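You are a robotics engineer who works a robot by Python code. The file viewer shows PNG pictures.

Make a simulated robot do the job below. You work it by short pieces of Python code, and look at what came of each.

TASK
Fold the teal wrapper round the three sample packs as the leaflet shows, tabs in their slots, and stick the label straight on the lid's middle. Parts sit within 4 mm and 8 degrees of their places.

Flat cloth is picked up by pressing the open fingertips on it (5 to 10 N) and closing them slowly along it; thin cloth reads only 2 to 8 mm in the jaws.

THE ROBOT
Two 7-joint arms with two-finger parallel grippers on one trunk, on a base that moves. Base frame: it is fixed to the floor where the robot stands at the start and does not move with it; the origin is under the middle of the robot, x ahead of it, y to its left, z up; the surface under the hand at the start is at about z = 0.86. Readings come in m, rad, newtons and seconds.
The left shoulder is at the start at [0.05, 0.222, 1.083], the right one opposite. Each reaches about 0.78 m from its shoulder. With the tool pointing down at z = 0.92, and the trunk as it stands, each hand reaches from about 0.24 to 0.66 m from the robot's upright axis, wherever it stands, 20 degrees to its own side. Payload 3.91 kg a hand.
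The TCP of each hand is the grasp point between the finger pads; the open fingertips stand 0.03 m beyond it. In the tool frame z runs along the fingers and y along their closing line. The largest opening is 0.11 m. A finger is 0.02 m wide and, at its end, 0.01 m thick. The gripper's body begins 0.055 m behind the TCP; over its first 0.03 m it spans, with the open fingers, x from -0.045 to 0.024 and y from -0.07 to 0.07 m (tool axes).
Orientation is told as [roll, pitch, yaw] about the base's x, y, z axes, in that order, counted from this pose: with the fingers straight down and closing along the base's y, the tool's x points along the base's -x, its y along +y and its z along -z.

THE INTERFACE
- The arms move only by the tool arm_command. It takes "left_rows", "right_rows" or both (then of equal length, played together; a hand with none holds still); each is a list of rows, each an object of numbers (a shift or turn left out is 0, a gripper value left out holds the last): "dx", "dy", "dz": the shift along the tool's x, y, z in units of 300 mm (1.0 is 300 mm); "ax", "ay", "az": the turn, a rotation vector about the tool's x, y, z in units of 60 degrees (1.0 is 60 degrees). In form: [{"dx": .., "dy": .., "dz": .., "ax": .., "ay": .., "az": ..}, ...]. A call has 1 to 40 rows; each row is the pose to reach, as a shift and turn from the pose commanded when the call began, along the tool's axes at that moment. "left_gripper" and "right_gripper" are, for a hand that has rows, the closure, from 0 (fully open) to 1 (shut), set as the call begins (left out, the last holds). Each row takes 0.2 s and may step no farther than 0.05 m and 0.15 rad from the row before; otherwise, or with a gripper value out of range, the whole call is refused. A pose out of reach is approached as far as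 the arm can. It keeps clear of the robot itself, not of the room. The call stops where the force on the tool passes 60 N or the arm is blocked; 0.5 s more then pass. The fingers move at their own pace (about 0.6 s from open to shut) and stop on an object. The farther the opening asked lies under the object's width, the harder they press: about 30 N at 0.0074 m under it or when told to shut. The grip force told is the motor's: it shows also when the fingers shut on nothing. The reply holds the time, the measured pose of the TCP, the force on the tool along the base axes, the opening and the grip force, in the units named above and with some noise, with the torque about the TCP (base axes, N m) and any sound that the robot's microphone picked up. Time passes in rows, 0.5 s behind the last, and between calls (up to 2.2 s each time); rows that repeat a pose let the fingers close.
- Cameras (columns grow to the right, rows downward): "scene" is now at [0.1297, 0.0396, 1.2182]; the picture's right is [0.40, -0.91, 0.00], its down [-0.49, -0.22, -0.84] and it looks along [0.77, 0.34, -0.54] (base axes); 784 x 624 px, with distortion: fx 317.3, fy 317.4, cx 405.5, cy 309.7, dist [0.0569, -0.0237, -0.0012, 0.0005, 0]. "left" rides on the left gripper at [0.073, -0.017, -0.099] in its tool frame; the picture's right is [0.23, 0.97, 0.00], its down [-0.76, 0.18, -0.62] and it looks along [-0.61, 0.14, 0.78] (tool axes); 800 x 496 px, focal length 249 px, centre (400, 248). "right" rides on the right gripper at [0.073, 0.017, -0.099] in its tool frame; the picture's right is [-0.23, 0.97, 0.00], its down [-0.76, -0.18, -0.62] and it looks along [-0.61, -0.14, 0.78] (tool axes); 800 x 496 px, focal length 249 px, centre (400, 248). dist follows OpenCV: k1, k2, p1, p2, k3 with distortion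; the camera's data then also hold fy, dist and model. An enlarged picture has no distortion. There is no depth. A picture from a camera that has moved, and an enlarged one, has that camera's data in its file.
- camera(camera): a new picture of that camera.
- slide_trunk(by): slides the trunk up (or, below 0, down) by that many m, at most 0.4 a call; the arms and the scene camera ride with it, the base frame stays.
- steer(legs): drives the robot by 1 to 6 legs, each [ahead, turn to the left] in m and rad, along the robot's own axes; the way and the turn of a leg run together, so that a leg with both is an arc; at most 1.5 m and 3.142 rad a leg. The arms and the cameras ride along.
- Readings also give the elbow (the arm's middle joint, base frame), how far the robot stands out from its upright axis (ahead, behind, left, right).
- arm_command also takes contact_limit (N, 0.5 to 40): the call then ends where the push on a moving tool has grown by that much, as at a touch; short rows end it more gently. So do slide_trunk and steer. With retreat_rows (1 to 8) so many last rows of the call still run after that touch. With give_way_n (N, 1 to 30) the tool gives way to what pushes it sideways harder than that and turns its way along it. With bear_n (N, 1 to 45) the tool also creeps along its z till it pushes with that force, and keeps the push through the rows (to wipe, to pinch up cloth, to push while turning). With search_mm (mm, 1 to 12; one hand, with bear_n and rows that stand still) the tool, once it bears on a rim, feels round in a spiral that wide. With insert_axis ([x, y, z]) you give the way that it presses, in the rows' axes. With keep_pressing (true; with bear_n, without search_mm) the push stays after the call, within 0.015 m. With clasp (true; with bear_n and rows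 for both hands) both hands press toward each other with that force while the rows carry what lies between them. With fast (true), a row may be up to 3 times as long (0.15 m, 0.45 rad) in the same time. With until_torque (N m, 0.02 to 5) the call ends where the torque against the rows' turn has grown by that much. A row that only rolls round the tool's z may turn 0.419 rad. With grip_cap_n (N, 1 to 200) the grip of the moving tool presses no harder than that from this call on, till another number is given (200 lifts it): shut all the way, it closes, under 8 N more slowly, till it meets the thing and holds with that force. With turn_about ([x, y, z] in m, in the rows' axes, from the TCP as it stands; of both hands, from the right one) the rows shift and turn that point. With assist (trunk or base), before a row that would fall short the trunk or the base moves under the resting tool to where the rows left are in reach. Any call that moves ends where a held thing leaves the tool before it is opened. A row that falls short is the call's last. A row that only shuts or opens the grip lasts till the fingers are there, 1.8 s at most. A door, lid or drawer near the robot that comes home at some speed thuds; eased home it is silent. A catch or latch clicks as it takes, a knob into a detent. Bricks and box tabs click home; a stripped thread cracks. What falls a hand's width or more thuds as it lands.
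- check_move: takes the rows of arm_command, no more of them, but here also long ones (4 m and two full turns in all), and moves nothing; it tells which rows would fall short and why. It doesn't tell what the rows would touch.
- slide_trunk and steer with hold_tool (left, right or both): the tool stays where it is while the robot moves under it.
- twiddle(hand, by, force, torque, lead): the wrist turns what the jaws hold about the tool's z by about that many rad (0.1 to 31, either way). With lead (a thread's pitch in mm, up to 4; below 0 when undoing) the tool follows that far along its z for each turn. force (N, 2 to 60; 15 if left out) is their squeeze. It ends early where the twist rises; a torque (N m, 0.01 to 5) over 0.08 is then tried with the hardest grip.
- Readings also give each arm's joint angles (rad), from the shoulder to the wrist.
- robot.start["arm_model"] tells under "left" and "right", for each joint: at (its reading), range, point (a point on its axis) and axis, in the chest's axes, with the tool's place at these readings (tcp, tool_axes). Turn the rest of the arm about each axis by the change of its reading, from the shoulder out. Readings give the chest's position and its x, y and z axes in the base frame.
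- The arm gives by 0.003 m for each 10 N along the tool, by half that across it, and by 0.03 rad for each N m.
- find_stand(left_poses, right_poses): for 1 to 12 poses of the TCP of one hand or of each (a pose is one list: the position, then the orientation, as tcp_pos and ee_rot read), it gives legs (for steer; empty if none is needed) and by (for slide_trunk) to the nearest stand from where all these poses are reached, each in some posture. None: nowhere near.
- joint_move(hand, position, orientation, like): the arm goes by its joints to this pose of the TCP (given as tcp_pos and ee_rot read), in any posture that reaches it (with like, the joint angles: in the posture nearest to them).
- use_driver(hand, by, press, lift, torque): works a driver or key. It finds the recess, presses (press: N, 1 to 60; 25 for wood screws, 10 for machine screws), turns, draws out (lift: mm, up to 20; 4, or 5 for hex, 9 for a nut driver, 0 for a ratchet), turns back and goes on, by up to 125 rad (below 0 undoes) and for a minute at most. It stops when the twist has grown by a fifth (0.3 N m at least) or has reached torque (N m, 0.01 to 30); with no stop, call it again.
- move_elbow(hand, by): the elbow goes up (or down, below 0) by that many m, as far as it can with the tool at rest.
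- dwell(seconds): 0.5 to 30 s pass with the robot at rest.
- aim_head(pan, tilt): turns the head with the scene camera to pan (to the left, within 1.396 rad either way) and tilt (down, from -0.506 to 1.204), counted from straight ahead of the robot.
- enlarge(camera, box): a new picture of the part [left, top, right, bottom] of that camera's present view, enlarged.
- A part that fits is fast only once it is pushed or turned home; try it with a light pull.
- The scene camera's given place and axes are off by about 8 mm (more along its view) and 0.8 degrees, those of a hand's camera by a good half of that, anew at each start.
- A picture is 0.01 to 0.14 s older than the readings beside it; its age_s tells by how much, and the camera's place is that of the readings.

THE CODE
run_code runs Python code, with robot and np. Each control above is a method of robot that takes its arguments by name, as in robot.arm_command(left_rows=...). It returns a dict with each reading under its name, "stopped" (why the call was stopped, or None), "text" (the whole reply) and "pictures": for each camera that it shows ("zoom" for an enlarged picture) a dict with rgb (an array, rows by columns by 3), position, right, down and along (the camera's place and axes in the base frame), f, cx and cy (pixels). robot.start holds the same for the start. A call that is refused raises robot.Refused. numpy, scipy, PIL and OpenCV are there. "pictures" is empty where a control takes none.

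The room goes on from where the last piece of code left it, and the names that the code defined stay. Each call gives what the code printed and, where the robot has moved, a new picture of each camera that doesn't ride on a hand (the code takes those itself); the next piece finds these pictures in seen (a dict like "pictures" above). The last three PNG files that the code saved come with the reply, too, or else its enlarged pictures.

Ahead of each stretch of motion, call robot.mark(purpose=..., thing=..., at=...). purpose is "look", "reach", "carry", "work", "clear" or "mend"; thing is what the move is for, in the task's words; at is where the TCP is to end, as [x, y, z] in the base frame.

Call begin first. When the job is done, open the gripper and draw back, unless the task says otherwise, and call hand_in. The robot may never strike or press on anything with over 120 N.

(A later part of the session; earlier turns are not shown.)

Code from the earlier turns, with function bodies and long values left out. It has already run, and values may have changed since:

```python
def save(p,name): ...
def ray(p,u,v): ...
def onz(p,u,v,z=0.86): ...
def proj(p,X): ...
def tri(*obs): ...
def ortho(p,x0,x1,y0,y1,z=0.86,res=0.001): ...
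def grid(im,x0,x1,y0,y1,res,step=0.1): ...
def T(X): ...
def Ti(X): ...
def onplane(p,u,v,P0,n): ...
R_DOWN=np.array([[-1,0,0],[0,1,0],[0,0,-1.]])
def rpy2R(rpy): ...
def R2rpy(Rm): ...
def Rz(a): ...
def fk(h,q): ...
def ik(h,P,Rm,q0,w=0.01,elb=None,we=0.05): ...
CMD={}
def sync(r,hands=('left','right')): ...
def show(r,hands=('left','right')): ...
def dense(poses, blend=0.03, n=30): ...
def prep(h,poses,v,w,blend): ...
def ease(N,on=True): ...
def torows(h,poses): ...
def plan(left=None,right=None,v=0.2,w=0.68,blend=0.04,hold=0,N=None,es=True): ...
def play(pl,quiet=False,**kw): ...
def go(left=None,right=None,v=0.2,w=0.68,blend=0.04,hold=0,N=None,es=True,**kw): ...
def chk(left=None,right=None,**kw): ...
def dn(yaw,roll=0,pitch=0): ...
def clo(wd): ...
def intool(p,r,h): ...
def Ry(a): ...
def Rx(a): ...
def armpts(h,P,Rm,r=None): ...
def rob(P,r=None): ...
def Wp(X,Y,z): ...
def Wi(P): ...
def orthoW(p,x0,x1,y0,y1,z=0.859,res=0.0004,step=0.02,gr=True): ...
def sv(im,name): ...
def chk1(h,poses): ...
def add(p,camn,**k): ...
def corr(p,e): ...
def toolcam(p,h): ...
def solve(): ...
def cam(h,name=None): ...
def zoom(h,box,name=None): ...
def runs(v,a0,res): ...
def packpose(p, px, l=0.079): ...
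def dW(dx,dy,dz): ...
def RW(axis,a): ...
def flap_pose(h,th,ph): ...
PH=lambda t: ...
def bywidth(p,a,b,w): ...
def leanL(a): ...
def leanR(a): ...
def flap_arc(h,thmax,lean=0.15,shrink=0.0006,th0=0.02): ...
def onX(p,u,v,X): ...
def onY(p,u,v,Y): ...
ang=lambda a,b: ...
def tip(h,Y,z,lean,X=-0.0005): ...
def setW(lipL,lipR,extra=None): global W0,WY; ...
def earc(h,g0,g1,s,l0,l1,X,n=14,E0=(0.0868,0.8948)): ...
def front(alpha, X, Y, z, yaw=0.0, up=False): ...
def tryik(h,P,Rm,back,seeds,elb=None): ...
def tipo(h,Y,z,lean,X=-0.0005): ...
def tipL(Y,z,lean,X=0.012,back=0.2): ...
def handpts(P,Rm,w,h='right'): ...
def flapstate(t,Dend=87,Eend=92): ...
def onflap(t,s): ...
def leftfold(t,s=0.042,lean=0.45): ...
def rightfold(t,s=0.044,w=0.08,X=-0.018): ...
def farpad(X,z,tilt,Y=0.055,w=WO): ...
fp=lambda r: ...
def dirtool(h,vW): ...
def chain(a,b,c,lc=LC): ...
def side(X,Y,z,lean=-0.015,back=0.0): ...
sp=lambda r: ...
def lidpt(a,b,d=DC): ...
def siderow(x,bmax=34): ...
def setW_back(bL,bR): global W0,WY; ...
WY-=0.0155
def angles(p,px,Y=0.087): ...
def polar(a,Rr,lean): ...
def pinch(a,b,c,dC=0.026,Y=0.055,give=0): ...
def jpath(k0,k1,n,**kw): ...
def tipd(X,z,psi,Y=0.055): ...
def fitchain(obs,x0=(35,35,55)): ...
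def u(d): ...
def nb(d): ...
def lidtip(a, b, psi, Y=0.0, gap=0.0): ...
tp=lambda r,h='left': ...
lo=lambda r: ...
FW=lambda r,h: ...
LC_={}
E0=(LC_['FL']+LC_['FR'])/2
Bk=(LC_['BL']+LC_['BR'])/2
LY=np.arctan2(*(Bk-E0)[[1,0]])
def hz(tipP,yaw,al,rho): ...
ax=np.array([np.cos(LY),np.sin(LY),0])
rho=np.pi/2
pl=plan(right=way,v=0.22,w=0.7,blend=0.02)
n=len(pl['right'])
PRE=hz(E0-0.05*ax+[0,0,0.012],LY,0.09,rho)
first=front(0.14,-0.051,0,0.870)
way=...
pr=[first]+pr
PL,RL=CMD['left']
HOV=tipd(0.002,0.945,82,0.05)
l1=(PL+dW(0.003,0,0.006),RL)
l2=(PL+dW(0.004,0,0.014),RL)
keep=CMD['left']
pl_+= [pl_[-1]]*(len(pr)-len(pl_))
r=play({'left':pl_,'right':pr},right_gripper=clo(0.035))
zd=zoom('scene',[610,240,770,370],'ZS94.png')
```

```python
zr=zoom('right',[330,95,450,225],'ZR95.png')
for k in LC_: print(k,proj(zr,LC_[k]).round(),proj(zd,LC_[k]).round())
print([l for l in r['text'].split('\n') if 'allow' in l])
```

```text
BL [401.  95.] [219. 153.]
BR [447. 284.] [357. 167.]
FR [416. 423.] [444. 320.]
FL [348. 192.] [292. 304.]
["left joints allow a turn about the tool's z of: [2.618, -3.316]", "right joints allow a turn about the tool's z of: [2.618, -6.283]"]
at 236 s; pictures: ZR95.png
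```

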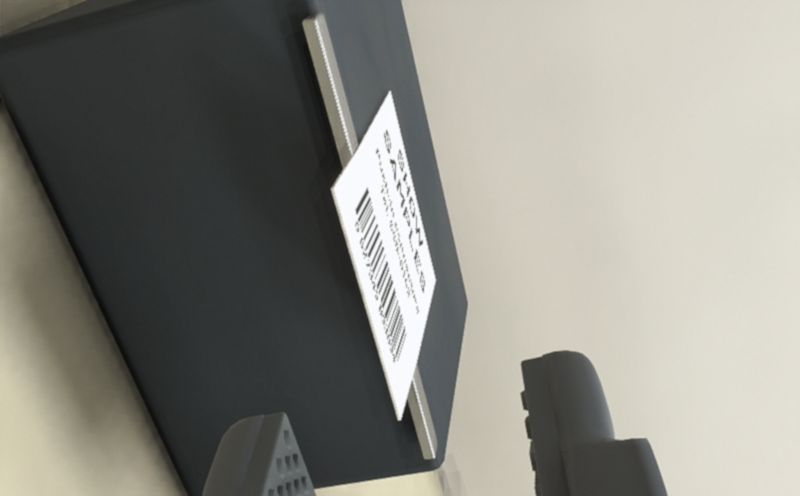

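```python
cs2={'BL':((390,91),(219,153)),'BR':((436,282),(358,168)),'FR':((400,420),(444,321)),'FL':((332,189),(292,305))}
L2_={}
for k,(a,b) in cs2.items():
    X,e=tri((zr,*a),(zd,*b)); L2_[k]=X; print(k,X,e,X-LC_[k])
print([np.linalg.norm(L2_[a]-L2_[b]).round(4) for a,b in (('BL','BR'),('FL','FR'),('BL','FL'),('BR','FR'))])
P=np.array(r['right_tcp_pos']); Rm=rpy2R(r['right_ee_rot']); w=r['right_gripper_width']
for s in (1,-1):
    for x in (0.0098,-0.0098):
        q=P+Rm@np.array([x,s*w/2,0.03]); print(s,x,q.round(4),proj(zr,q).round(),proj(zd,q).round())
X,e=tri((zr,522,361),(zd,474,354)); print('upper tip',X,e,Rm.T@(X-P))
X,e=tri((zr,286,413),(zd,402,436)); print('lower tip',X,e,Rm.T@(X-P))
```

```text
BL [0.7142 0.118  0.9355] [0.0015, 0.0015] [ 0.0009  0.0006 -0.0017]
BR [0.7275 0.0692 0.9353] [0.0014, 0.0014] [ 0.002  -0.0002 -0.0025]
FR [0.6515 0.0486 0.9337] [0.0014, 0.0014] [ 0.0029 -0.0006 -0.0032]
FL [0.637  0.0975 0.9342] [0.0013, 0.0013] [ 0.0006  0.0002 -0.002 ]
[np.float64(0.0506), np.float64(0.0509), np.float64(0.0799), np.float64(0.0787)]
1 0.0098 [0.592  0.0707 0.9674] [522. 347.] [456. 357.]
1 -0.0098 [0.597  0.0518 0.9674] [543. 459.] [523. 364.]
-1 0.0098 [0.589  0.07   0.9321] [295. 396.] [388. 432.]
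-1 -0.0098 [0.594  0.0511 0.9321] [332. 501.] [451. 440.]
upper tip [0.5948 0.067  0.9675] [0.0013, 0.0013] [0.0055 0.018  0.0317]
lower tip [0.5893 0.0666 0.9309] [0.0014, 0.0014] [ 0.0064 -0.019   0.0296]
at 236 s; pictures: none, as the robot has not moved
```

```python
E0=np.array([0.6435,0.0731,0.9355]); LY=0.259; ax=np.array([np.cos(LY),np.sin(LY),0])
GR=hz(E0+0.014*ax,LY,0.04,rho)
way=[hz(E0-0.02*ax+[0,0,0.002],LY,0.05,rho),GR]
robot.mark(purpose='reach',thing="label",at=[float(x) for x in GR[0]])
r=go(right=way,v=0.08,blend=0.01,right_gripper=clo(0.022))
print(np.array(r['right_tcp_pos'])-GR[0])
zr=zoom('right',[330,110,450,260],'ZR96.png')
zd=zoom('scene',[640,255,750,345],'ZS96.png')
```

```text
t 237.5 stopped None base [-0.0073, 0.3009, 0.428] chest [-0.0064, 0.3003, 1.2372]
  right [0.6282, 0.0698, 0.9374] [1.528, -0.008, -1.315] F [1.3, -0.2, -0.1] Tq [-0.04, -0.02, 0.0] w 0.0222 0.1 elb [0.1622, -0.0321, 0.9798] q [-0.202, 0.511, 0.244, 1.581, -0.382, 0.045, 2.485]
[0.0001 0.0008 0.0007]
at 238 s; pictures: scene, ZR96.png, ZS96.png
```

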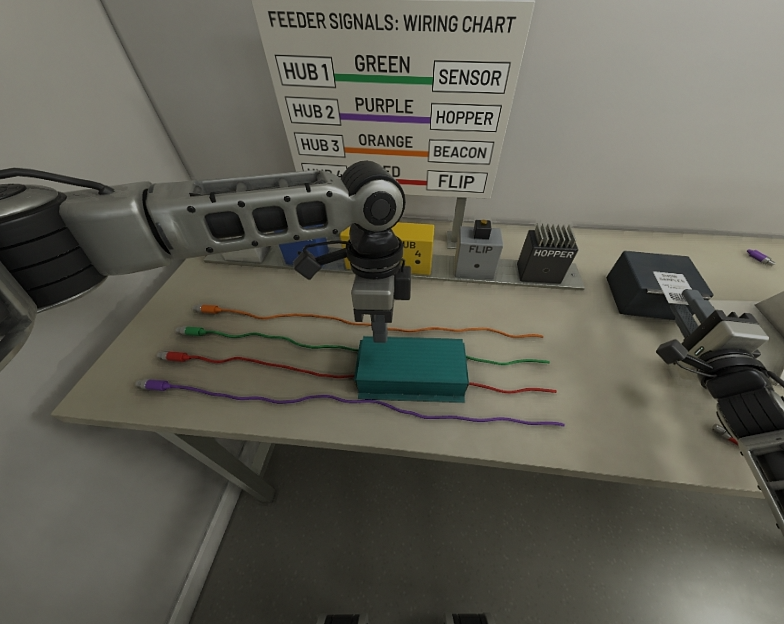

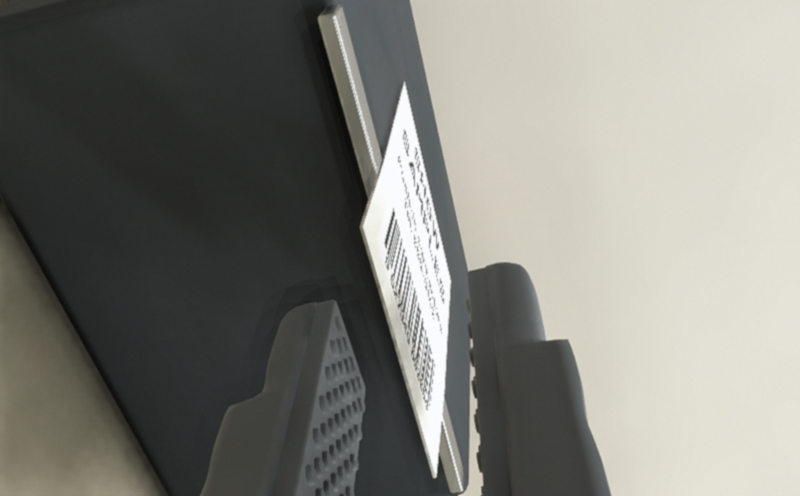

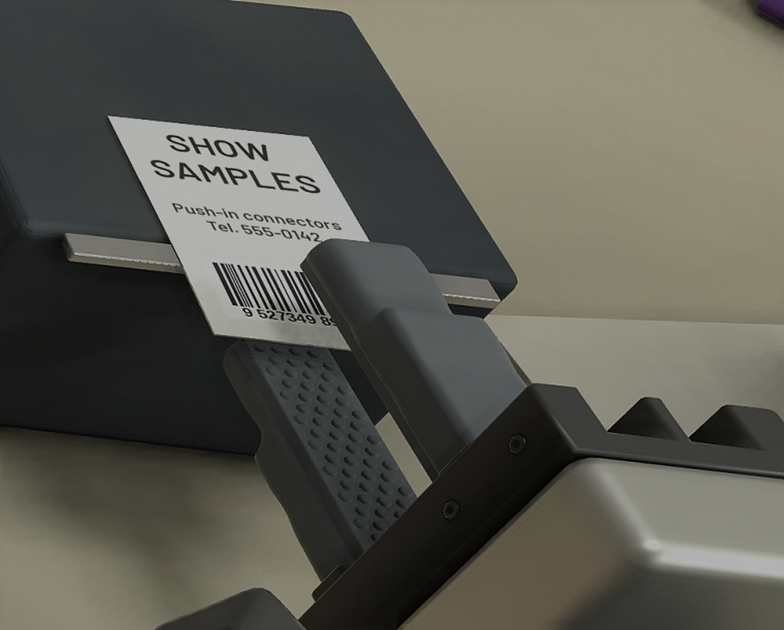

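```python
robot.mark(purpose='reach',thing="label",at=[float(x) for x in GR[0]])
r=play({'right':[GR,GR]},right_gripper=1.0)
zr=zoom('right',[330,110,450,260],'ZR97.png')
UP=hz(E0+0.004*ax+[0,0,0.035],LY,0.22,rho)
robot.mark(purpose='carry',thing="label",at=[float(x) for x in UP[0]])
r=go(right=[hz(E0+0.0125*ax+[0,0,0.012],LY,0.16,rho),UP],v=0.04,w=0.3,blend=0.005)
zr2=zoom('right',[330,110,450,260],'ZR98.png')
zd=zoom('scene',[640,235,750,335],'ZS98.png')
```

```text
t 238.3 stopped None base [-0.0073, 0.3009, 0.428] chest [-0.0065, 0.3003, 1.2372]
  right [0.628, 0.0699, 0.9376] [1.528, -0.006, -1.314] F [0.4, -0.1, -0.2] Tq [0.09, 0.02, -0.02] w 0.0004 28.7 elb [0.1622, -0.0321, 0.9798] q [-0.202, 0.511, 0.243, 1.581, -0.382, 0.044, 2.489]
t 240.0 stopped None base [-0.0073, 0.3009, 0.428] chest [-0.0065, 0.3003, 1.2372]
  right [0.6203, 0.0678, 0.9779] [1.355, -0.006, -1.311] F [0.1, 0.3, 0.4] Tq [-0.02, 0.02, -0.01] w 0.0005 28.4 elb [0.1809, -0.1074, 1.0508] q [-0.344, 0.853, 0.161, 1.815, -0.15, -0.291, 2.606]
at 240 s; pictures: scene, ZR97.png, ZR98.png, ZS98.png
```

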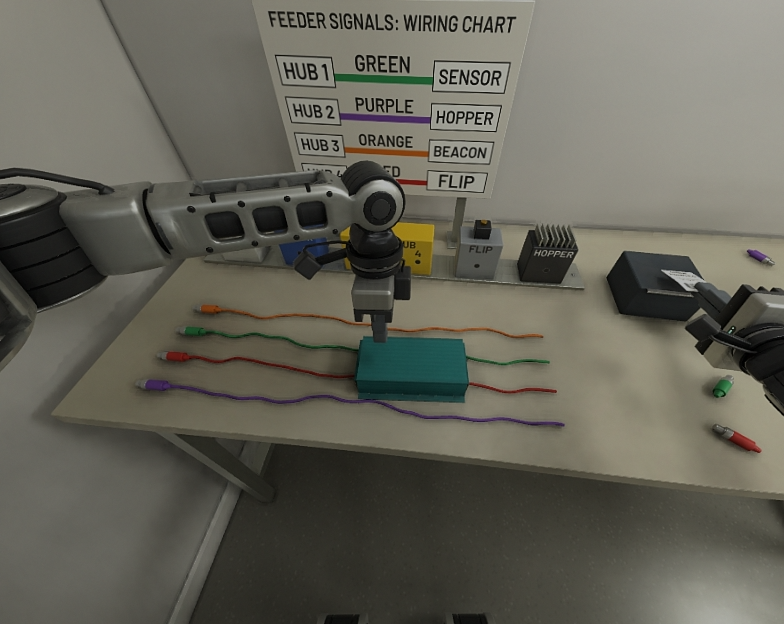

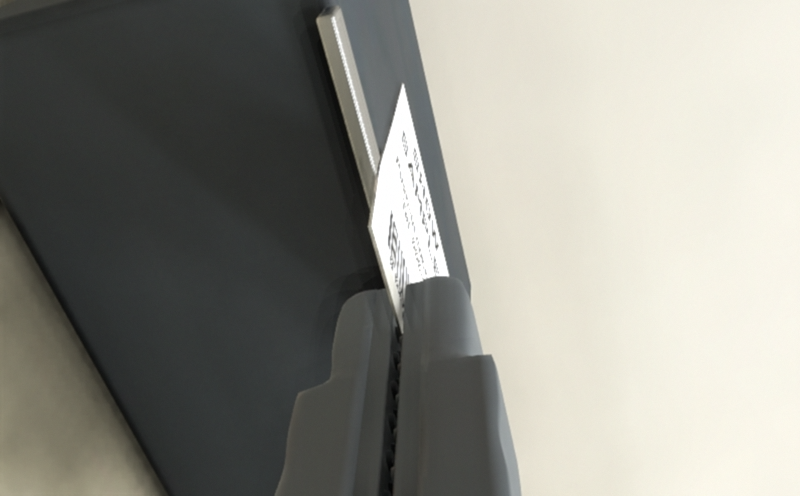

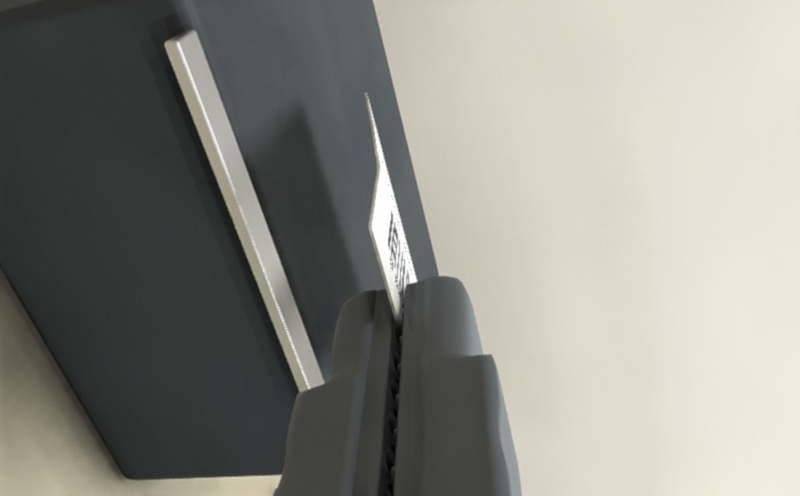

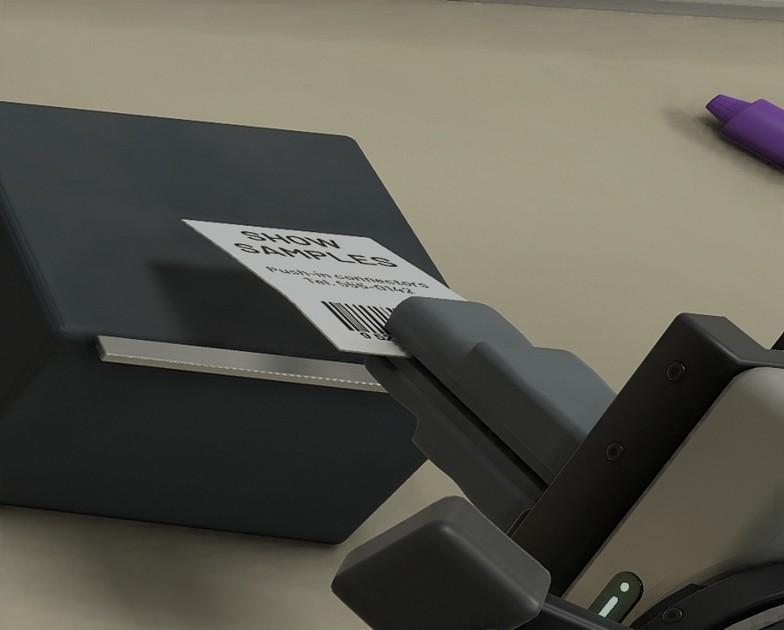

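```python
zs=zoom('scene',[345,325,480,415],'ZS99.png')
zl=cam('left','L99.png')
P=np.array(r['right_tcp_pos']); Rm=rpy2R(r['right_ee_rot'])
for nm,a,b in [('FL',(370,229),(338,351)),('BL',(366,93),(183,220)),('kinkL',(378,167),(285,288))]:
    X,e=tri((zr2,*a),(zd,*b)); print(nm,(Rm.T@(X-P)).round(4),e)
HP=hz(Wp(0.002,-0.026,0.945),WY+np.pi/2,0.25,rho)
way=[hz(Wp(0.065,-0.37,0.985),WY+0.35,0.24,rho),hz(Wp(0.02,-0.2,0.975),WY+1.1,0.25,rho),hz(Wp(0.003,-0.08,0.958),WY+1.5,0.25,rho),HP]
chk(right=way,v=0.2,w=0.6,blend=0.03)
```

```text
FL [ 0.0217 -0.0017  0.0176] [0.0, 0.0]
BL [ 0.0234 -0.0064  0.0945] [0.0004, 0.0004]
kinkL [ 0.0205 -0.0016  0.0486] [0.0008, 0.0008]
rows [17]
every row is in reach
at 240 s; pictures: scene, ZS99.png, L99.png
```

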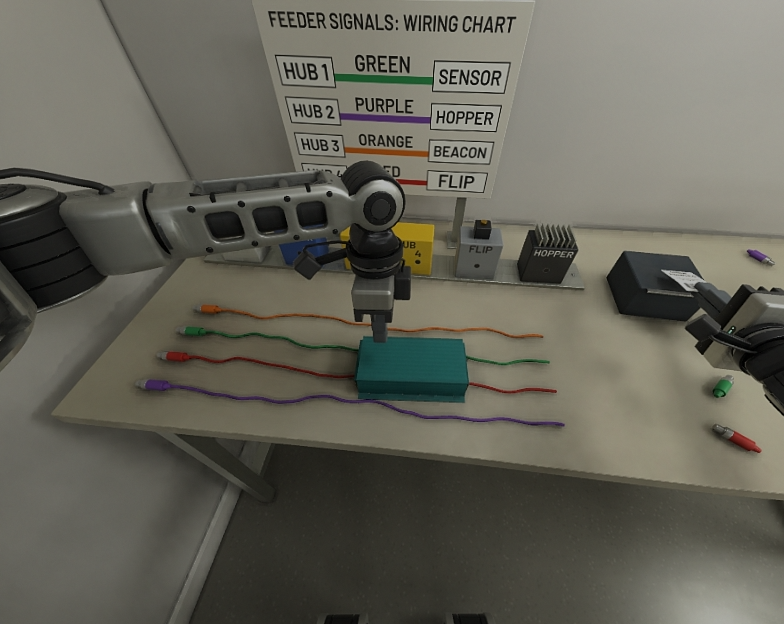

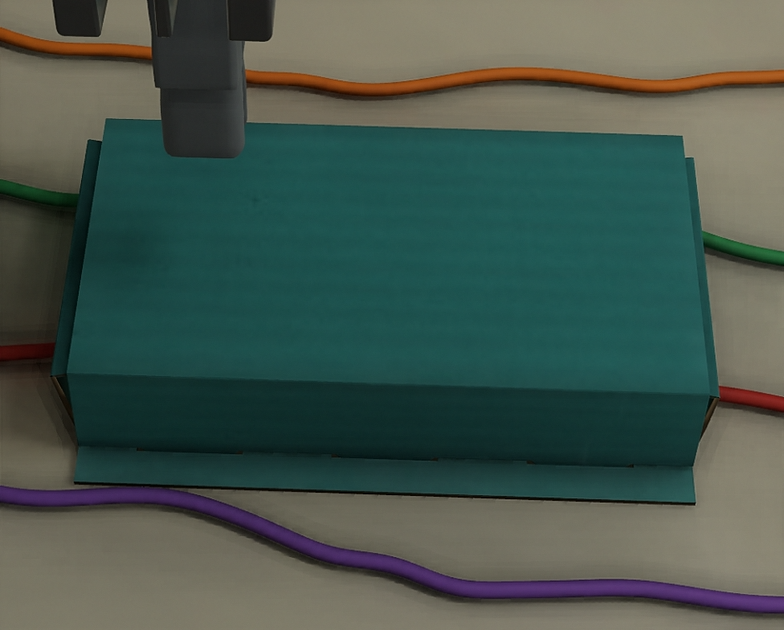

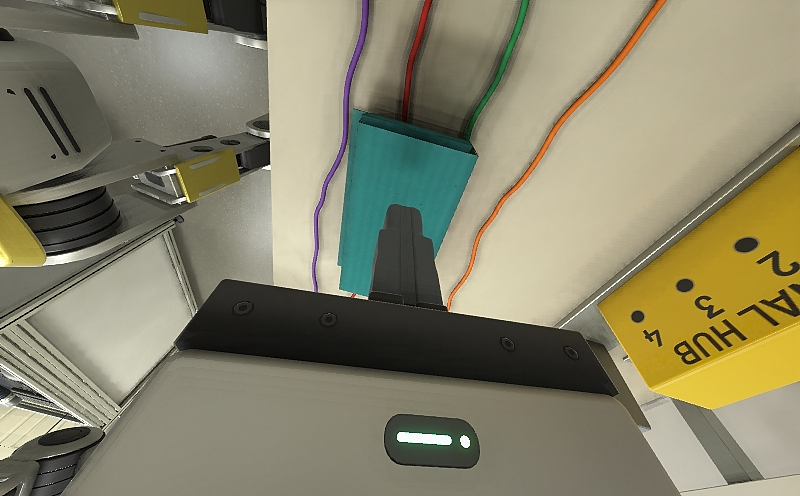

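```python
zl2=zoom('left',[320,90,500,310],'ZL99.png')
LIDpx={'BL':(105,119),'BR':(683,136),'CL':(67,374),'CR':(708,394)}
for zt in (0.8975,):
    Q={k:Wi(onz(zs,*v,zt)) for k,v in LIDpx.items()}; print(Q, np.mean(list(Q.values()),0))
print(tri((zl,477,154),(zs,105,119)),Wi(tri((zl,477,154),(zs,105,119))[0]),Wi(tri((zl,358,122),(zs,67,374))[0]),Wi(tri((zl,341,292),(zs,708,394))[0]))
HP=hz(Wp(0.002,-0.027,0.942),WY+np.pi/2-0.005,0.25,rho)
way[-1]=HP
robot.mark(purpose='carry',thing="label",at=[float(x) for x in HP[0]])
r=go(right=way,v=0.18,w=0.6,blend=0.03)
zs=zoom('scene',[345,305,495,415],'ZS100.png')
zl=zoom('left',[320,90,500,310],'ZL100.png')
zr=zoom('right',[250,60,500,280],'ZR100.png')
```

```text
{'BL': array([0.0447, 0.0869, 0.8975]), 'BR': array([ 0.0435, -0.0869,  0.8975]), 'CL': array([-0.041 ,  0.0873,  0.8975]), 'CR': array([-0.0421, -0.0858,  0.8975])} [0.0013 0.0004 0.8975]
(array([0.3814, 0.5595, 0.8968]), [0.0013, 0.0013]) [0.0442 0.0879 0.8968] [-0.0414  0.0876  0.8978] [-0.0401 -0.087   0.8971]
t 243.8 stopped None base [-0.0073, 0.3009, 0.428] chest [-0.0055, 0.2998, 1.237]
  right [0.3971, 0.4105, 0.9489] [1.312, 0.0, 0.389] F [0.8, 0.3, -0.7] Tq [-0.01, -0.04, 0.0] w 0.0005 28.7 elb [0.37, -0.0083, 1.1069] q [0.895, 0.86, -1.457, 1.628, -0.433, 0.674, 2.873]
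at 244 s; pictures: scene, ZS100.png, ZL100.png, ZR100.png
```

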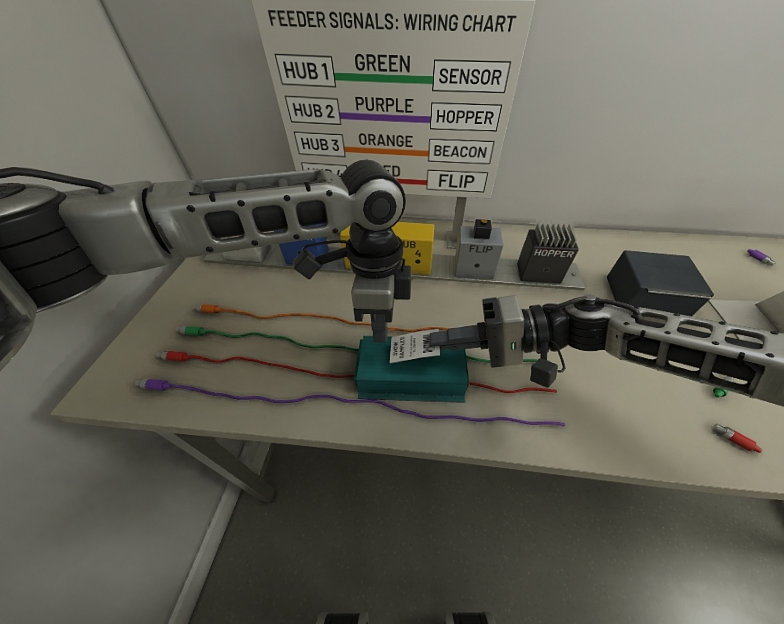

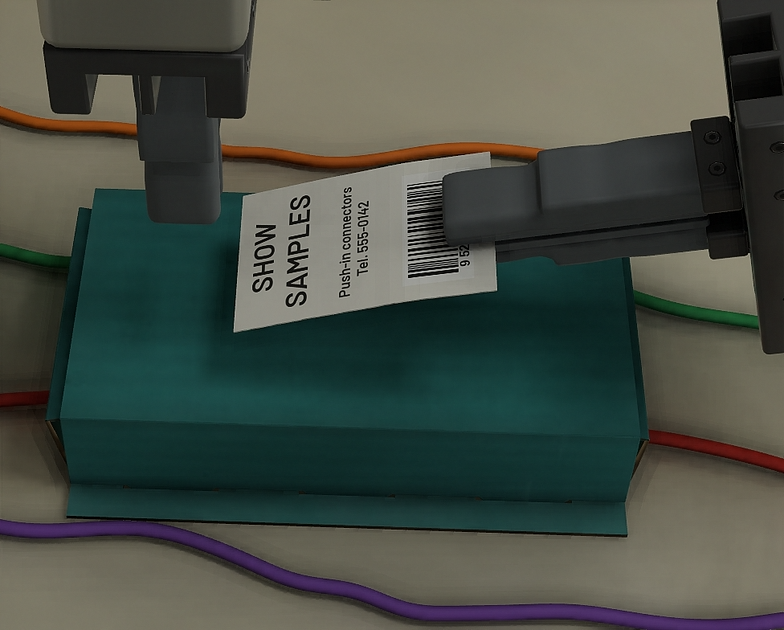

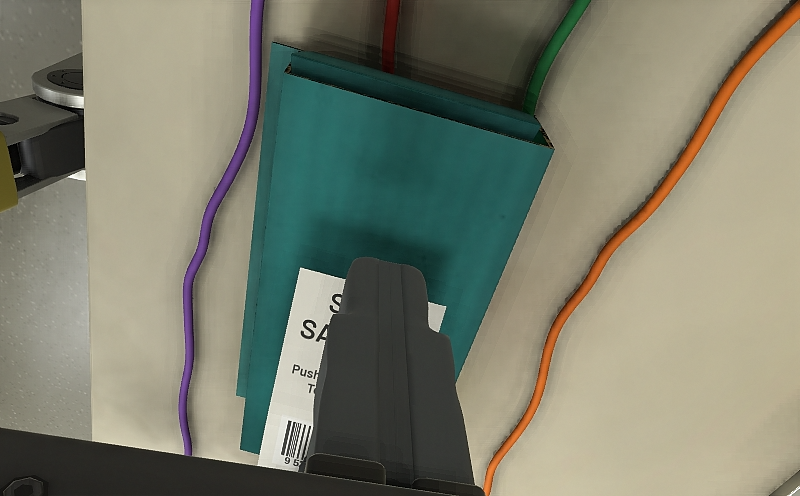

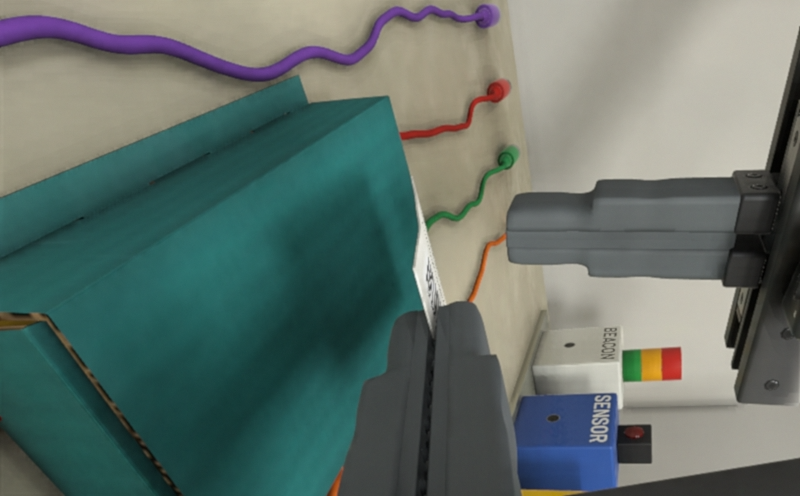

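```python
D={}
for nm,a,b in [('lab farF',(233,332),(300,267)),('lab farB',(243,195),(446,306)),('BL',(94,189),(553,148)),('CL',(61,419),(285,72)),('CR',(639,437),(240,451))]:
    X,e=tri((zs,*a),(zl,*b)); D[nm]=Wi(X); print(nm,Wi(X),e)
X,e=tri((zs,497,291),(zr,413,263)); print('nearF',Wi(X),e)
X,e=tri((zs,61,419),(zr,388,96)); print('CL',Wi(X),e)
X,e=tri((zs,639,437),(zr,46,314)); print('CR',Wi(X),e)
P=np.array(r['right_tcp_pos']); Rm=rpy2R(r['right_ee_rot']); print('tip',tp(r,'right'))
for uv in [(497,291),(490,152),(404,301),(398,168)]:
    X=onplane(zs,*uv,P,Rm[:,1]); print(Wi(X),Rm.T@(X-P))
for k in ('lab farF','lab farB'): print(Rm.T@(Wp(*D[k])-P))
```

```text
lab farF [-0.023   0.0359  0.9192] [0.0004, 0.0004]
lab farB [0.0273 0.0359 0.9189] [0.0007, 0.0007]
BL [0.0447 0.0874 0.8969] [0.0006, 0.0006]
CL [-0.041   0.0875  0.8969] [0.0005, 0.0005]
CR [-0.0417 -0.0863  0.8973] [0.0002, 0.0002]
nearF [-0.0243 -0.0404  0.9451] [0.0011, 0.0011]
CL [-0.0424  0.0867  0.898 ] [0.001, 0.001]
CR [-0.0425 -0.0864  0.8967] [0.0007, 0.0007]
tip [ 0.0019 -0.0268  0.9412]
[-0.0228 -0.0406  0.9449] [0.0246 0.     0.0157]
[ 0.0273 -0.0407  0.9449] [-0.0255 -0.      0.0157]
[-0.0224 -0.0144  0.938 ] [ 0.0244 -0.      0.0428]
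[ 0.026  -0.013   0.9375] [-0.024   0.      0.0444]
[ 0.0251 -0.0052  0.0962]
[-0.0252 -0.0055  0.0964]
at 244 s; pictures: none, as the robot has not moved
```

```python
yw=WY+np.pi/2-0.009
way=[hz(Wp(0.0012,-0.0219,0.929),yw,0.27,rho),hz(Wp(0.0012,-0.0219,0.9218),yw,0.28,rho),hz(Wp(0.0012,-0.0235,0.9112),yw,0.32,rho)]
wl=[tipd(0.0014,0.922,90,0.028)]
robot.mark(purpose='carry',thing="label",at=[float(x) for x in way[-1][0]])
r=go(right=way,left=wl,v=0.03,w=0.3,blend=0.002)
print(tp(r,'right'),tp(r),FW(r,'right'))
zs=zoom('scene',[345,305,495,415],'ZS101.png')
zl=zoom('left',[300,70,520,310],'ZL101.png')
zr=zoom('right',[300,90,480,260],'ZR101.png')
```

```text
t 245.7 stopped None base [-0.0073, 0.3009, 0.428] chest [-0.0059, 0.3004, 1.2395]
  left [0.3643, 0.4885, 0.9534] [-0.001, 0.005, -1.182] F [0.0, 0.2, -0.1] Tq [-0.02, 0.0, 0.0] w 0.0 20.7 elb [0.1767, 0.7028, 1.1703] q [1.344, 0.302, -1.607, 1.634, 1.347, -1.485, -0.264]
  right [0.3957, 0.4132, 0.9187] [1.243, 0.004, 0.381] F [-0.2, 0.8, 0.1] Tq [0.01, -0.04, 0.02] w 0.0005 28.2 elb [0.3751, 0.0036, 1.1097] q [0.927, 0.826, -1.55, 1.588, -0.442, 0.621, 2.862]
[ 0.0018 -0.0244  0.909 ] [0.0013 0.0289 0.9234] [0.1 0.8 0.1]
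at 246 s; pictures: scene, ZS101.png, ZL101.png, ZR101.png
```

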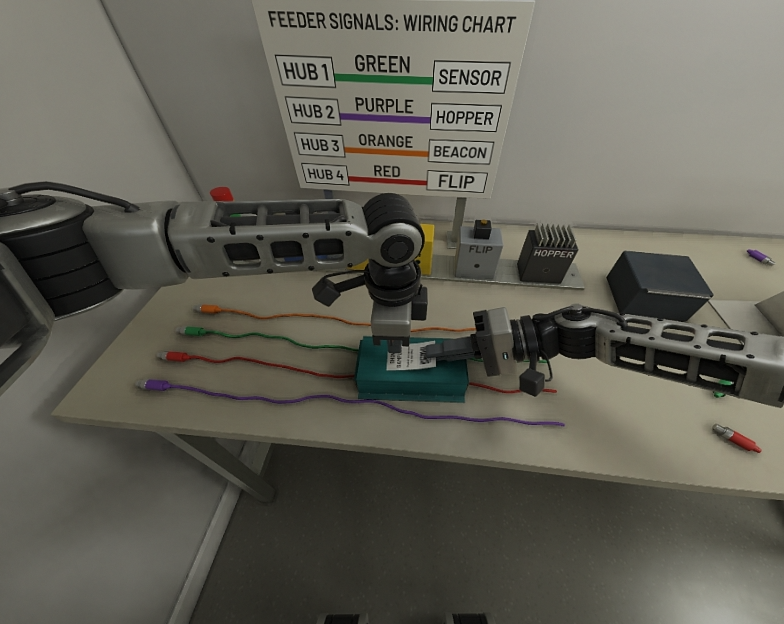

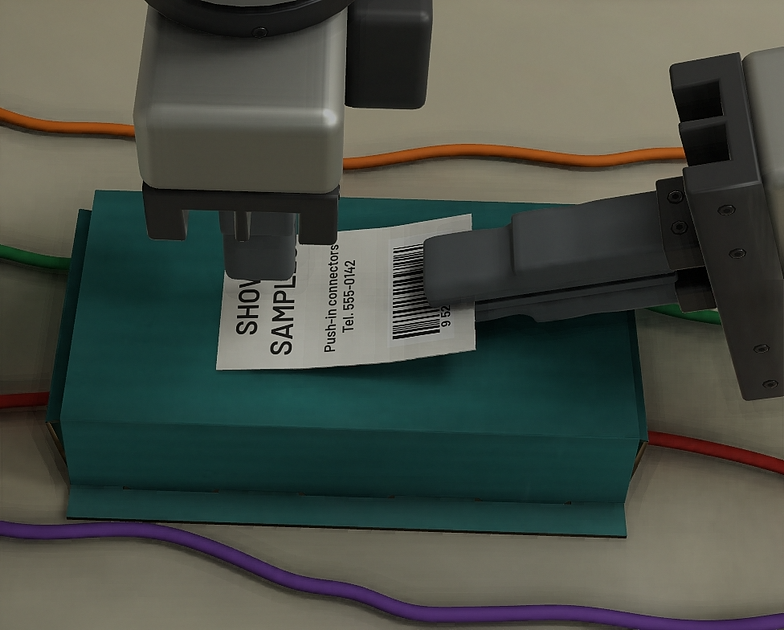

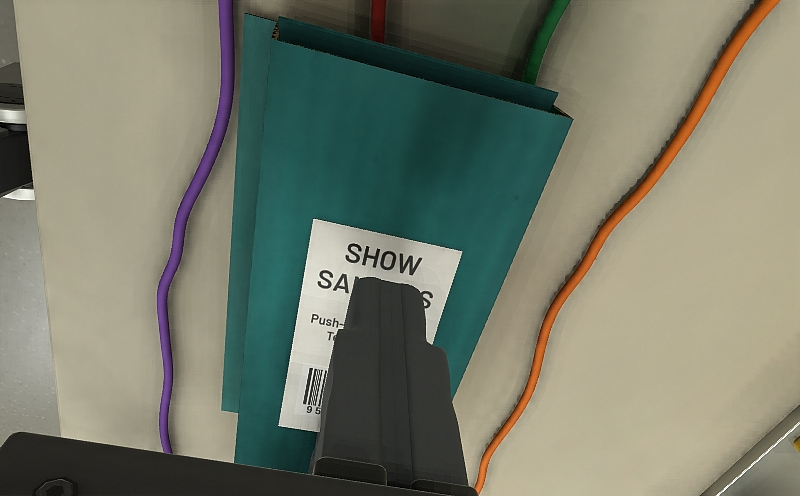

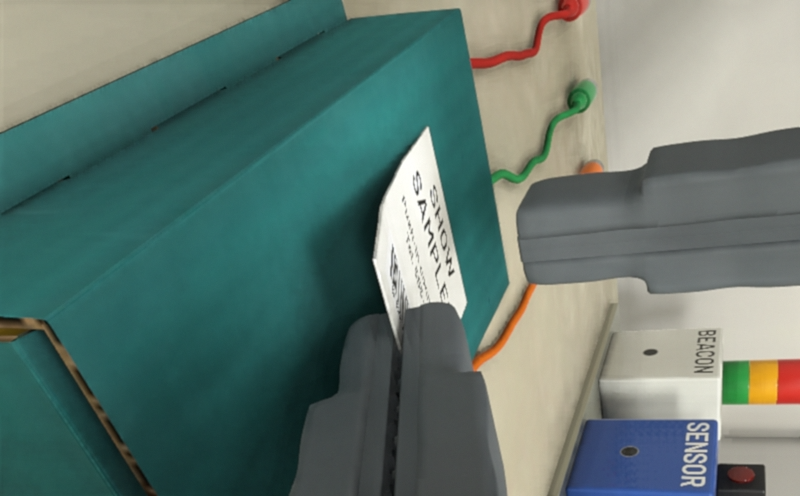

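```python
for nm,uv in [('CL',(271,39)),('BL',(572,119)),('CR',(234,464)),('farF',(313,219)),('farB',(462,252))]: print('L',nm,Wi(onz(zl,*uv,0.8972)))
for nm,uv in [('CL',(61,420)),('BL',(94,190)),('CR',(639,438)),('farF',(216,369))]: print('S',nm,Wi(onz(zs,*uv,0.8972)))
X,e=tri((zs,475,349),(zl,279,426)); print('nearF',Wi(X),e)
```

```text
L CL [-0.0425  0.0873  0.8972]
L BL [0.0432 0.0873 0.8972]
L CR [-0.0427 -0.0829  0.8972]
L farF [-0.0245  0.0413  0.8972]
L farB [0.0257 0.0412 0.8972]
S CL [-0.0408  0.0872  0.8972]
S BL [0.0451 0.0871 0.8972]
S CR [-0.0419 -0.0862  0.8972]
S farF [-0.022   0.0418  0.8972]
nearF [-0.024  -0.0363  0.915 ] [0.0006, 0.0006]
at 246 s; pictures: none, as the robot has not moved
```

```python
sync(r,('left',))
tgt=tipd(0.0014,0.8925,90,0.027)
robot.mark(purpose='work',thing="label",at=[float(x) for x in tipd(0.0014,0.8975,90,0.027)[0]])
pl=plan(left=[tipd(0.0014,0.903,90,0.027)],v=0.05)
pl['left']+=[tipd(0.0014,z,90,0.027) for z in (0.900,0.8975,0.8955,0.8935,0.8935,0.8935)]
r=play(pl)
print(tp(r),FW(r,'left'),FW(r,'right'))
zr=zoom('right',[300,90,480,260],'ZR102.png')
```

```text
t 247.7 stopped None base [-0.0073, 0.3009, 0.428] chest [-0.0061, 0.3003, 1.2381]
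  left [0.3656, 0.4873, 0.9276] [-0.001, -0.003, -1.181] F [-2.1, 0.5, 10.5] Tq [0.06, 0.08, 0.0] w 0.0 20.9 elb [0.1715, 0.7, 1.1601] q [1.299, 0.293, -1.628, 1.599, 1.306, -1.44, -0.278]
[0.002  0.0271 0.8976] [-1.7  1.3 10.5] [ 0.5  0.8 -0.1]
at 248 s; pictures: scene, ZR102.png
```

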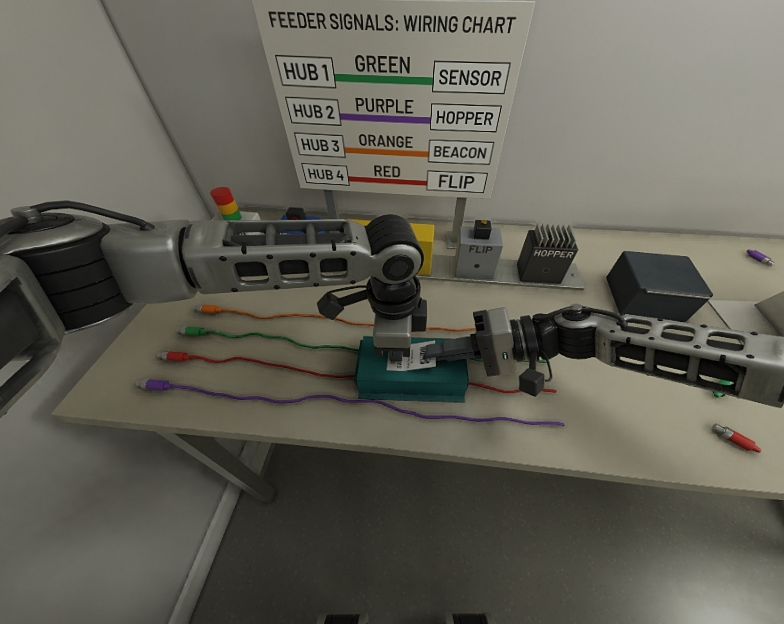

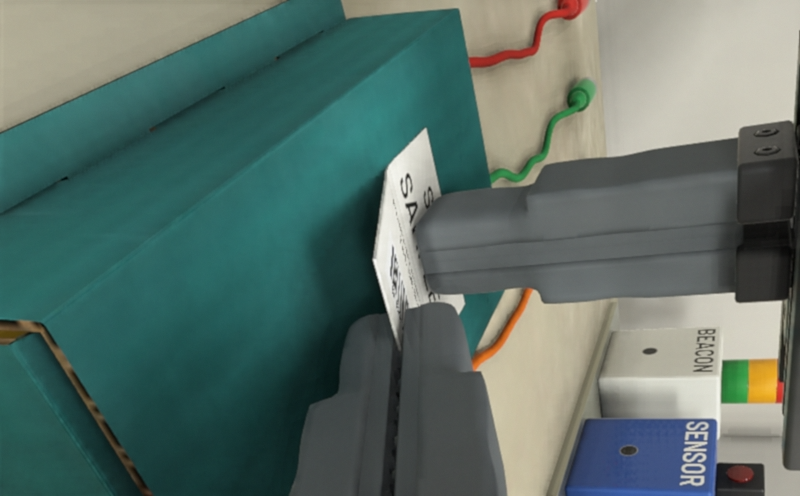

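```python
P0,R0_=CMD['right']; zt=R0_[:,2]
rows=[(P0+[0,0,0.001],R0_),(P0+[0,0,0.0015],R0_)]+[(P0-zt*d+[0,0,0.0015],R0_) for d in (0.005,0.012,0.021,0.031,0.038)]
robot.mark(purpose='clear',thing="label",at=[float(x) for x in rows[-1][0]])
r=play({'right':rows},right_gripper=clo(0.005))
print(tp(r,'right'),FW(r,'left'),FW(r,'right'))
zs=zoom('scene',[345,305,495,415],'ZS103.png')
zr=zoom('right',[280,80,480,260],'ZR103.png')
```

```text
t 249.8 stopped None base [-0.0073, 0.3009, 0.428] chest [-0.0063, 0.3004, 1.2376]
  right [0.4103, 0.3801, 0.9319] [1.243, 0.0, 0.382] F [0.0, -1.3, 0.0] Tq [-0.01, 0.0, -0.01] w 0.0046 0.0 elb [0.3739, -0.0185, 1.1311] q [0.988, 0.925, -1.599, 1.614, -0.36, 0.688, 2.805]
[ 0.0027 -0.0606  0.9222] [-1.3  1.8 10.4] [-0.5 -1.2  0. ]
at 250 s; pictures: scene, ZS103.png, ZR103.png
```

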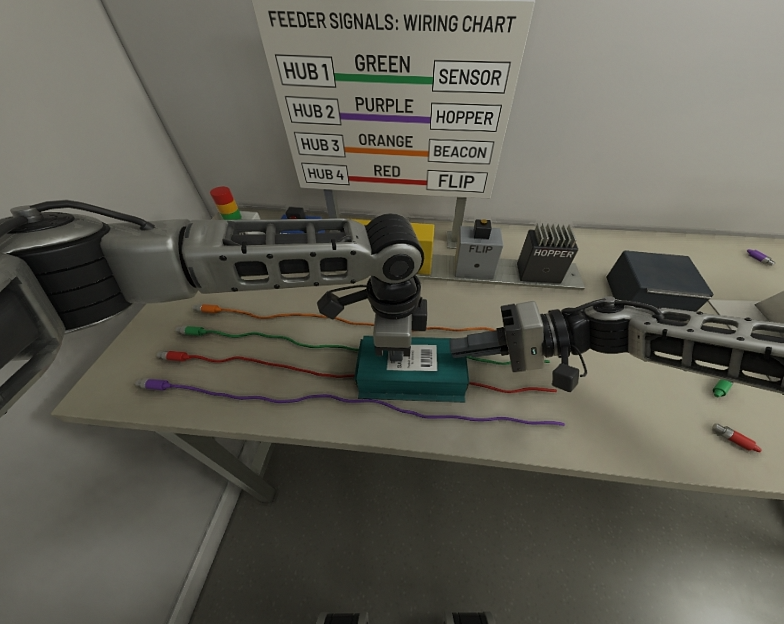

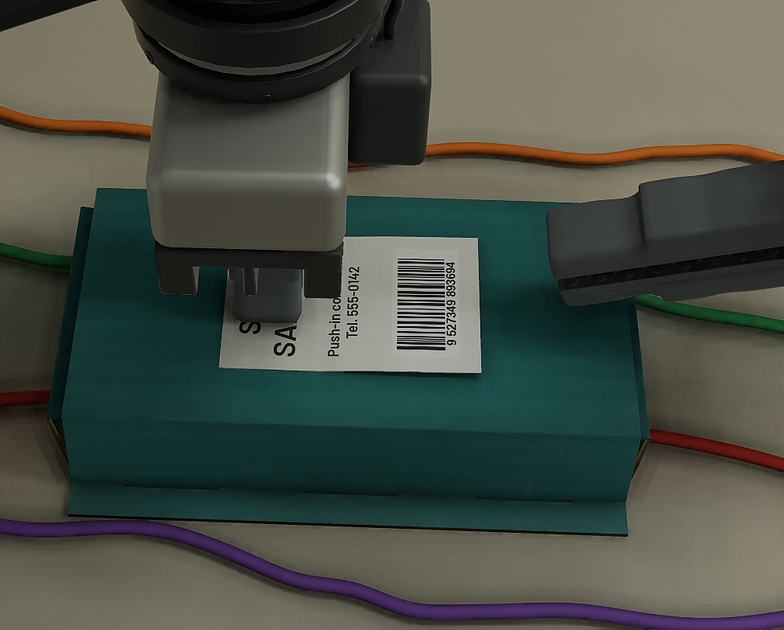

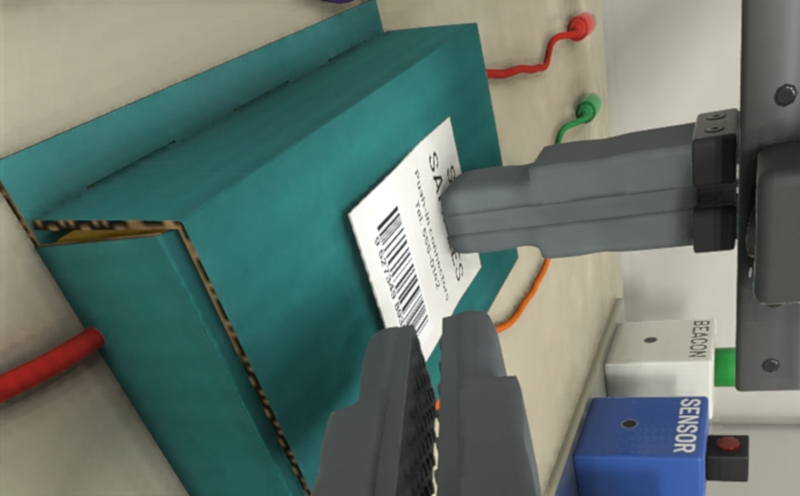

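```python
sync(r,('right',))
yw=WY+np.pi/2-0.005
RW0=hz(Wp(0.0,-0.104,0.883),yw,0.6,rho)
wr=[hz(Wp(0.002,-0.088,0.926),yw,0.45,rho),hz(Wp(0.0,-0.110,0.908),yw,0.58,rho),RW0]
pr=plan(right=wr,v=0.08,w=0.4,blend=0.008)['right']
def dab(Y0,Y1_):
    T_=lambda Y,z: tipd(0.0018,z,90,Y)
    return [T_(Y0,0.902),T_(Y0*0.7+Y1_*0.3,0.908),T_(Y0*0.15+Y1_*0.85,0.907),T_(Y1_,0.902),T_(Y1_,0.897),T_(Y1_,0.8935),T_(Y1_,0.8935),T_(Y1_,0.8935)]
pl_=dab(0.027,0.0005)
n=max(len(pr),len(pl_)); pr+=[pr[-1]]*(n-len(pr)); pl_+=[pl_[-1]]*(n-len(pl_)); print(n)
print(chk1('right',pr))
robot.mark(purpose='work',thing="label",at=[float(x) for x in pl_[-1][0]])
r=play({'left':pl_,'right':pr},right_gripper=1.0)
print(tp(r),tp(r,'right'),FW(r,'left'),FW(r,'right'))
pl_=dab(0.0005,-0.0265)
robot.mark(purpose='work',thing="label",at=[float(x) for x in pl_[-1][0]])
r=play({'left':pl_})
print(tp(r),FW(r,'left'))
zs=zoom('scene',[345,305,495,415],'ZS104.png')
zr=zoom('right',[200,0,520,300],'ZR104.png')
```

```text
8
every row is in reach
t 251.5 stopped None base [-0.0073, 0.3009, 0.428] chest [-0.007, 0.3006, 1.2401]
  left [0.3768, 0.4622, 0.9276] [-0.001, -0.003, -1.181] F [-2.0, 2.1, 11.6] Tq [0.06, 0.14, 0.01] w 0.0 20.6 elb [0.1898, 0.6786, 1.1568] q [1.288, 0.206, -1.627, 1.531, 1.299, -1.447, -0.26]
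  right [0.4223, 0.3422, 0.9014] [0.975, -0.003, 0.388] F [0.2, -0.2, -0.4] Tq [-0.01, -0.01, -0.02] w 0.0001 23.4 elb [0.3903, -0.0155, 1.1805] q [1.29, 0.944, -1.993, 1.648, -0.421, 0.576, 2.887]
[ 0.0028 -0.0004  0.8976] [-0.0009 -0.1037  0.8846] [-1.   2.7 11.6] [ 0.1 -0.3 -0.4]
t 253.2 stopped None base [-0.0073, 0.3009, 0.428] chest [-0.0071, 0.3008, 1.24]
  left [0.3868, 0.4393, 0.9275] [-0.001, -0.001, -1.181] F [-2.4, 1.9, 11.1] Tq [0.11, 0.12, 0.02] w 0.0 21.0 elb [0.196, 0.6535, 1.1537] q [1.283, 0.12, -1.618, 1.454, 1.295, -1.457, -0.251]
[ 0.0033 -0.0253  0.8975] [-1.5  2.7 11.1]
at 253 s; pictures: scene, ZS104.png, ZR104.png
```

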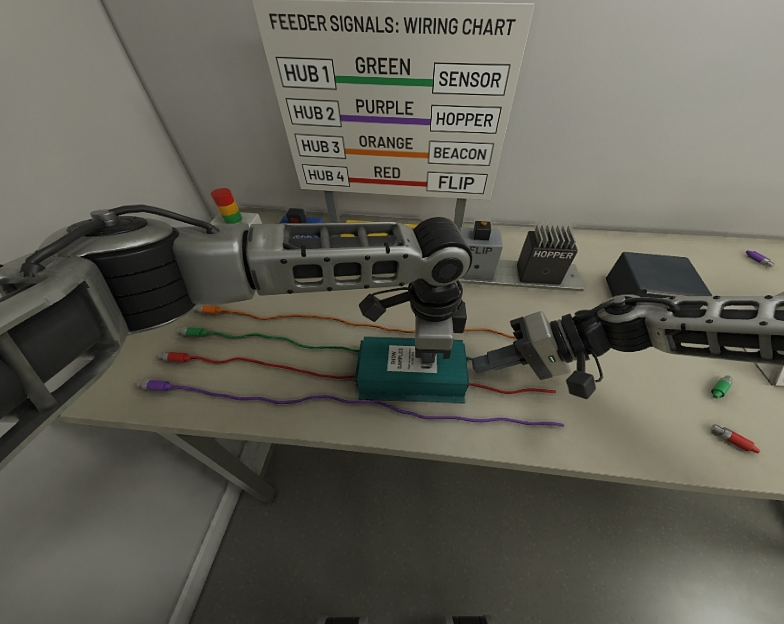

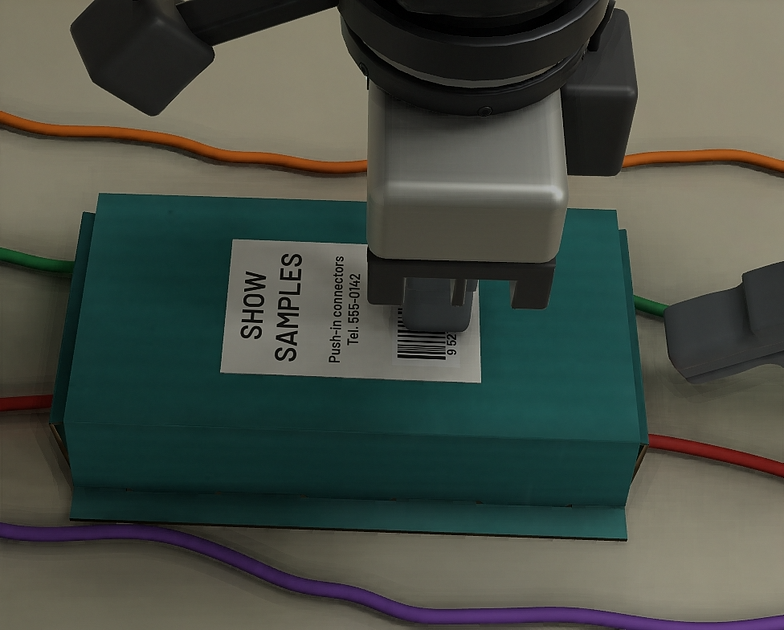

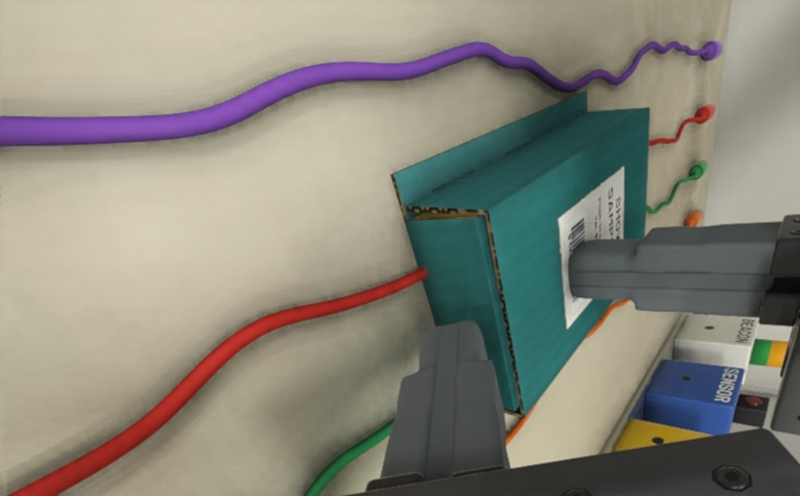

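```python
for nm,uv in [('CL',(64,424)),('BL',(99,193)),('CR',(639,443)),('BR',(616,210))]: print(nm,Wi(onz(zs,*uv,0.8972)))
for nm,uv in [('wL',(50,425)),('wR',(648,445))]: print(nm,Wi(onz(zs,*uv,0.8945)))
wl=[tipd(0.002,0.906,90,-0.026),tipd(0.002,0.918,90,-0.01),tipd(0.0,0.916,90,0.09),tipd(0.0,0.905,90,0.108),tipd(0.0,0.882,90,0.106)]
robot.mark(purpose='reach',thing="wrapper's side walls",at=[float(x) for x in wl[-1][0]])
r=go(left=wl,v=0.12,blend=0.008)
print(tp(r),tp(r,'right'),FW(r,'left'),FW(r,'right'))
zs=zoom('scene',[335,305,495,415],'ZS105.png')
```

```text
CL [-0.0413  0.0868  0.8972]
BL [0.0453 0.086  0.8972]
CR [-0.0426 -0.0864  0.8972]
BR [ 0.0434 -0.0875  0.8972]
wL [-0.0402  0.0914  0.8945]
wR [-0.0417 -0.0896  0.8945]
t 255.5 stopped None base [-0.0073, 0.3009, 0.428] chest [-0.0054, 0.2994, 1.2364]
  left [0.3343, 0.5594, 0.9119] [-0.003, -0.005, -1.181] F [0.2, -0.4, -0.3] Tq [-0.03, 0.01, 0.01] w 0.0 21.4 elb [0.1221, 0.7513, 1.1578] q [1.281, 0.532, -1.655, 1.728, 1.288, -1.382, -0.375]
[0.0006 0.1056 0.8819] [ 0.0003 -0.1042  0.8838] [ 0.  -0.4 -0.3] [ 0.3 -0.5  1. ]
at 255 s; pictures: scene, ZS105.png
```

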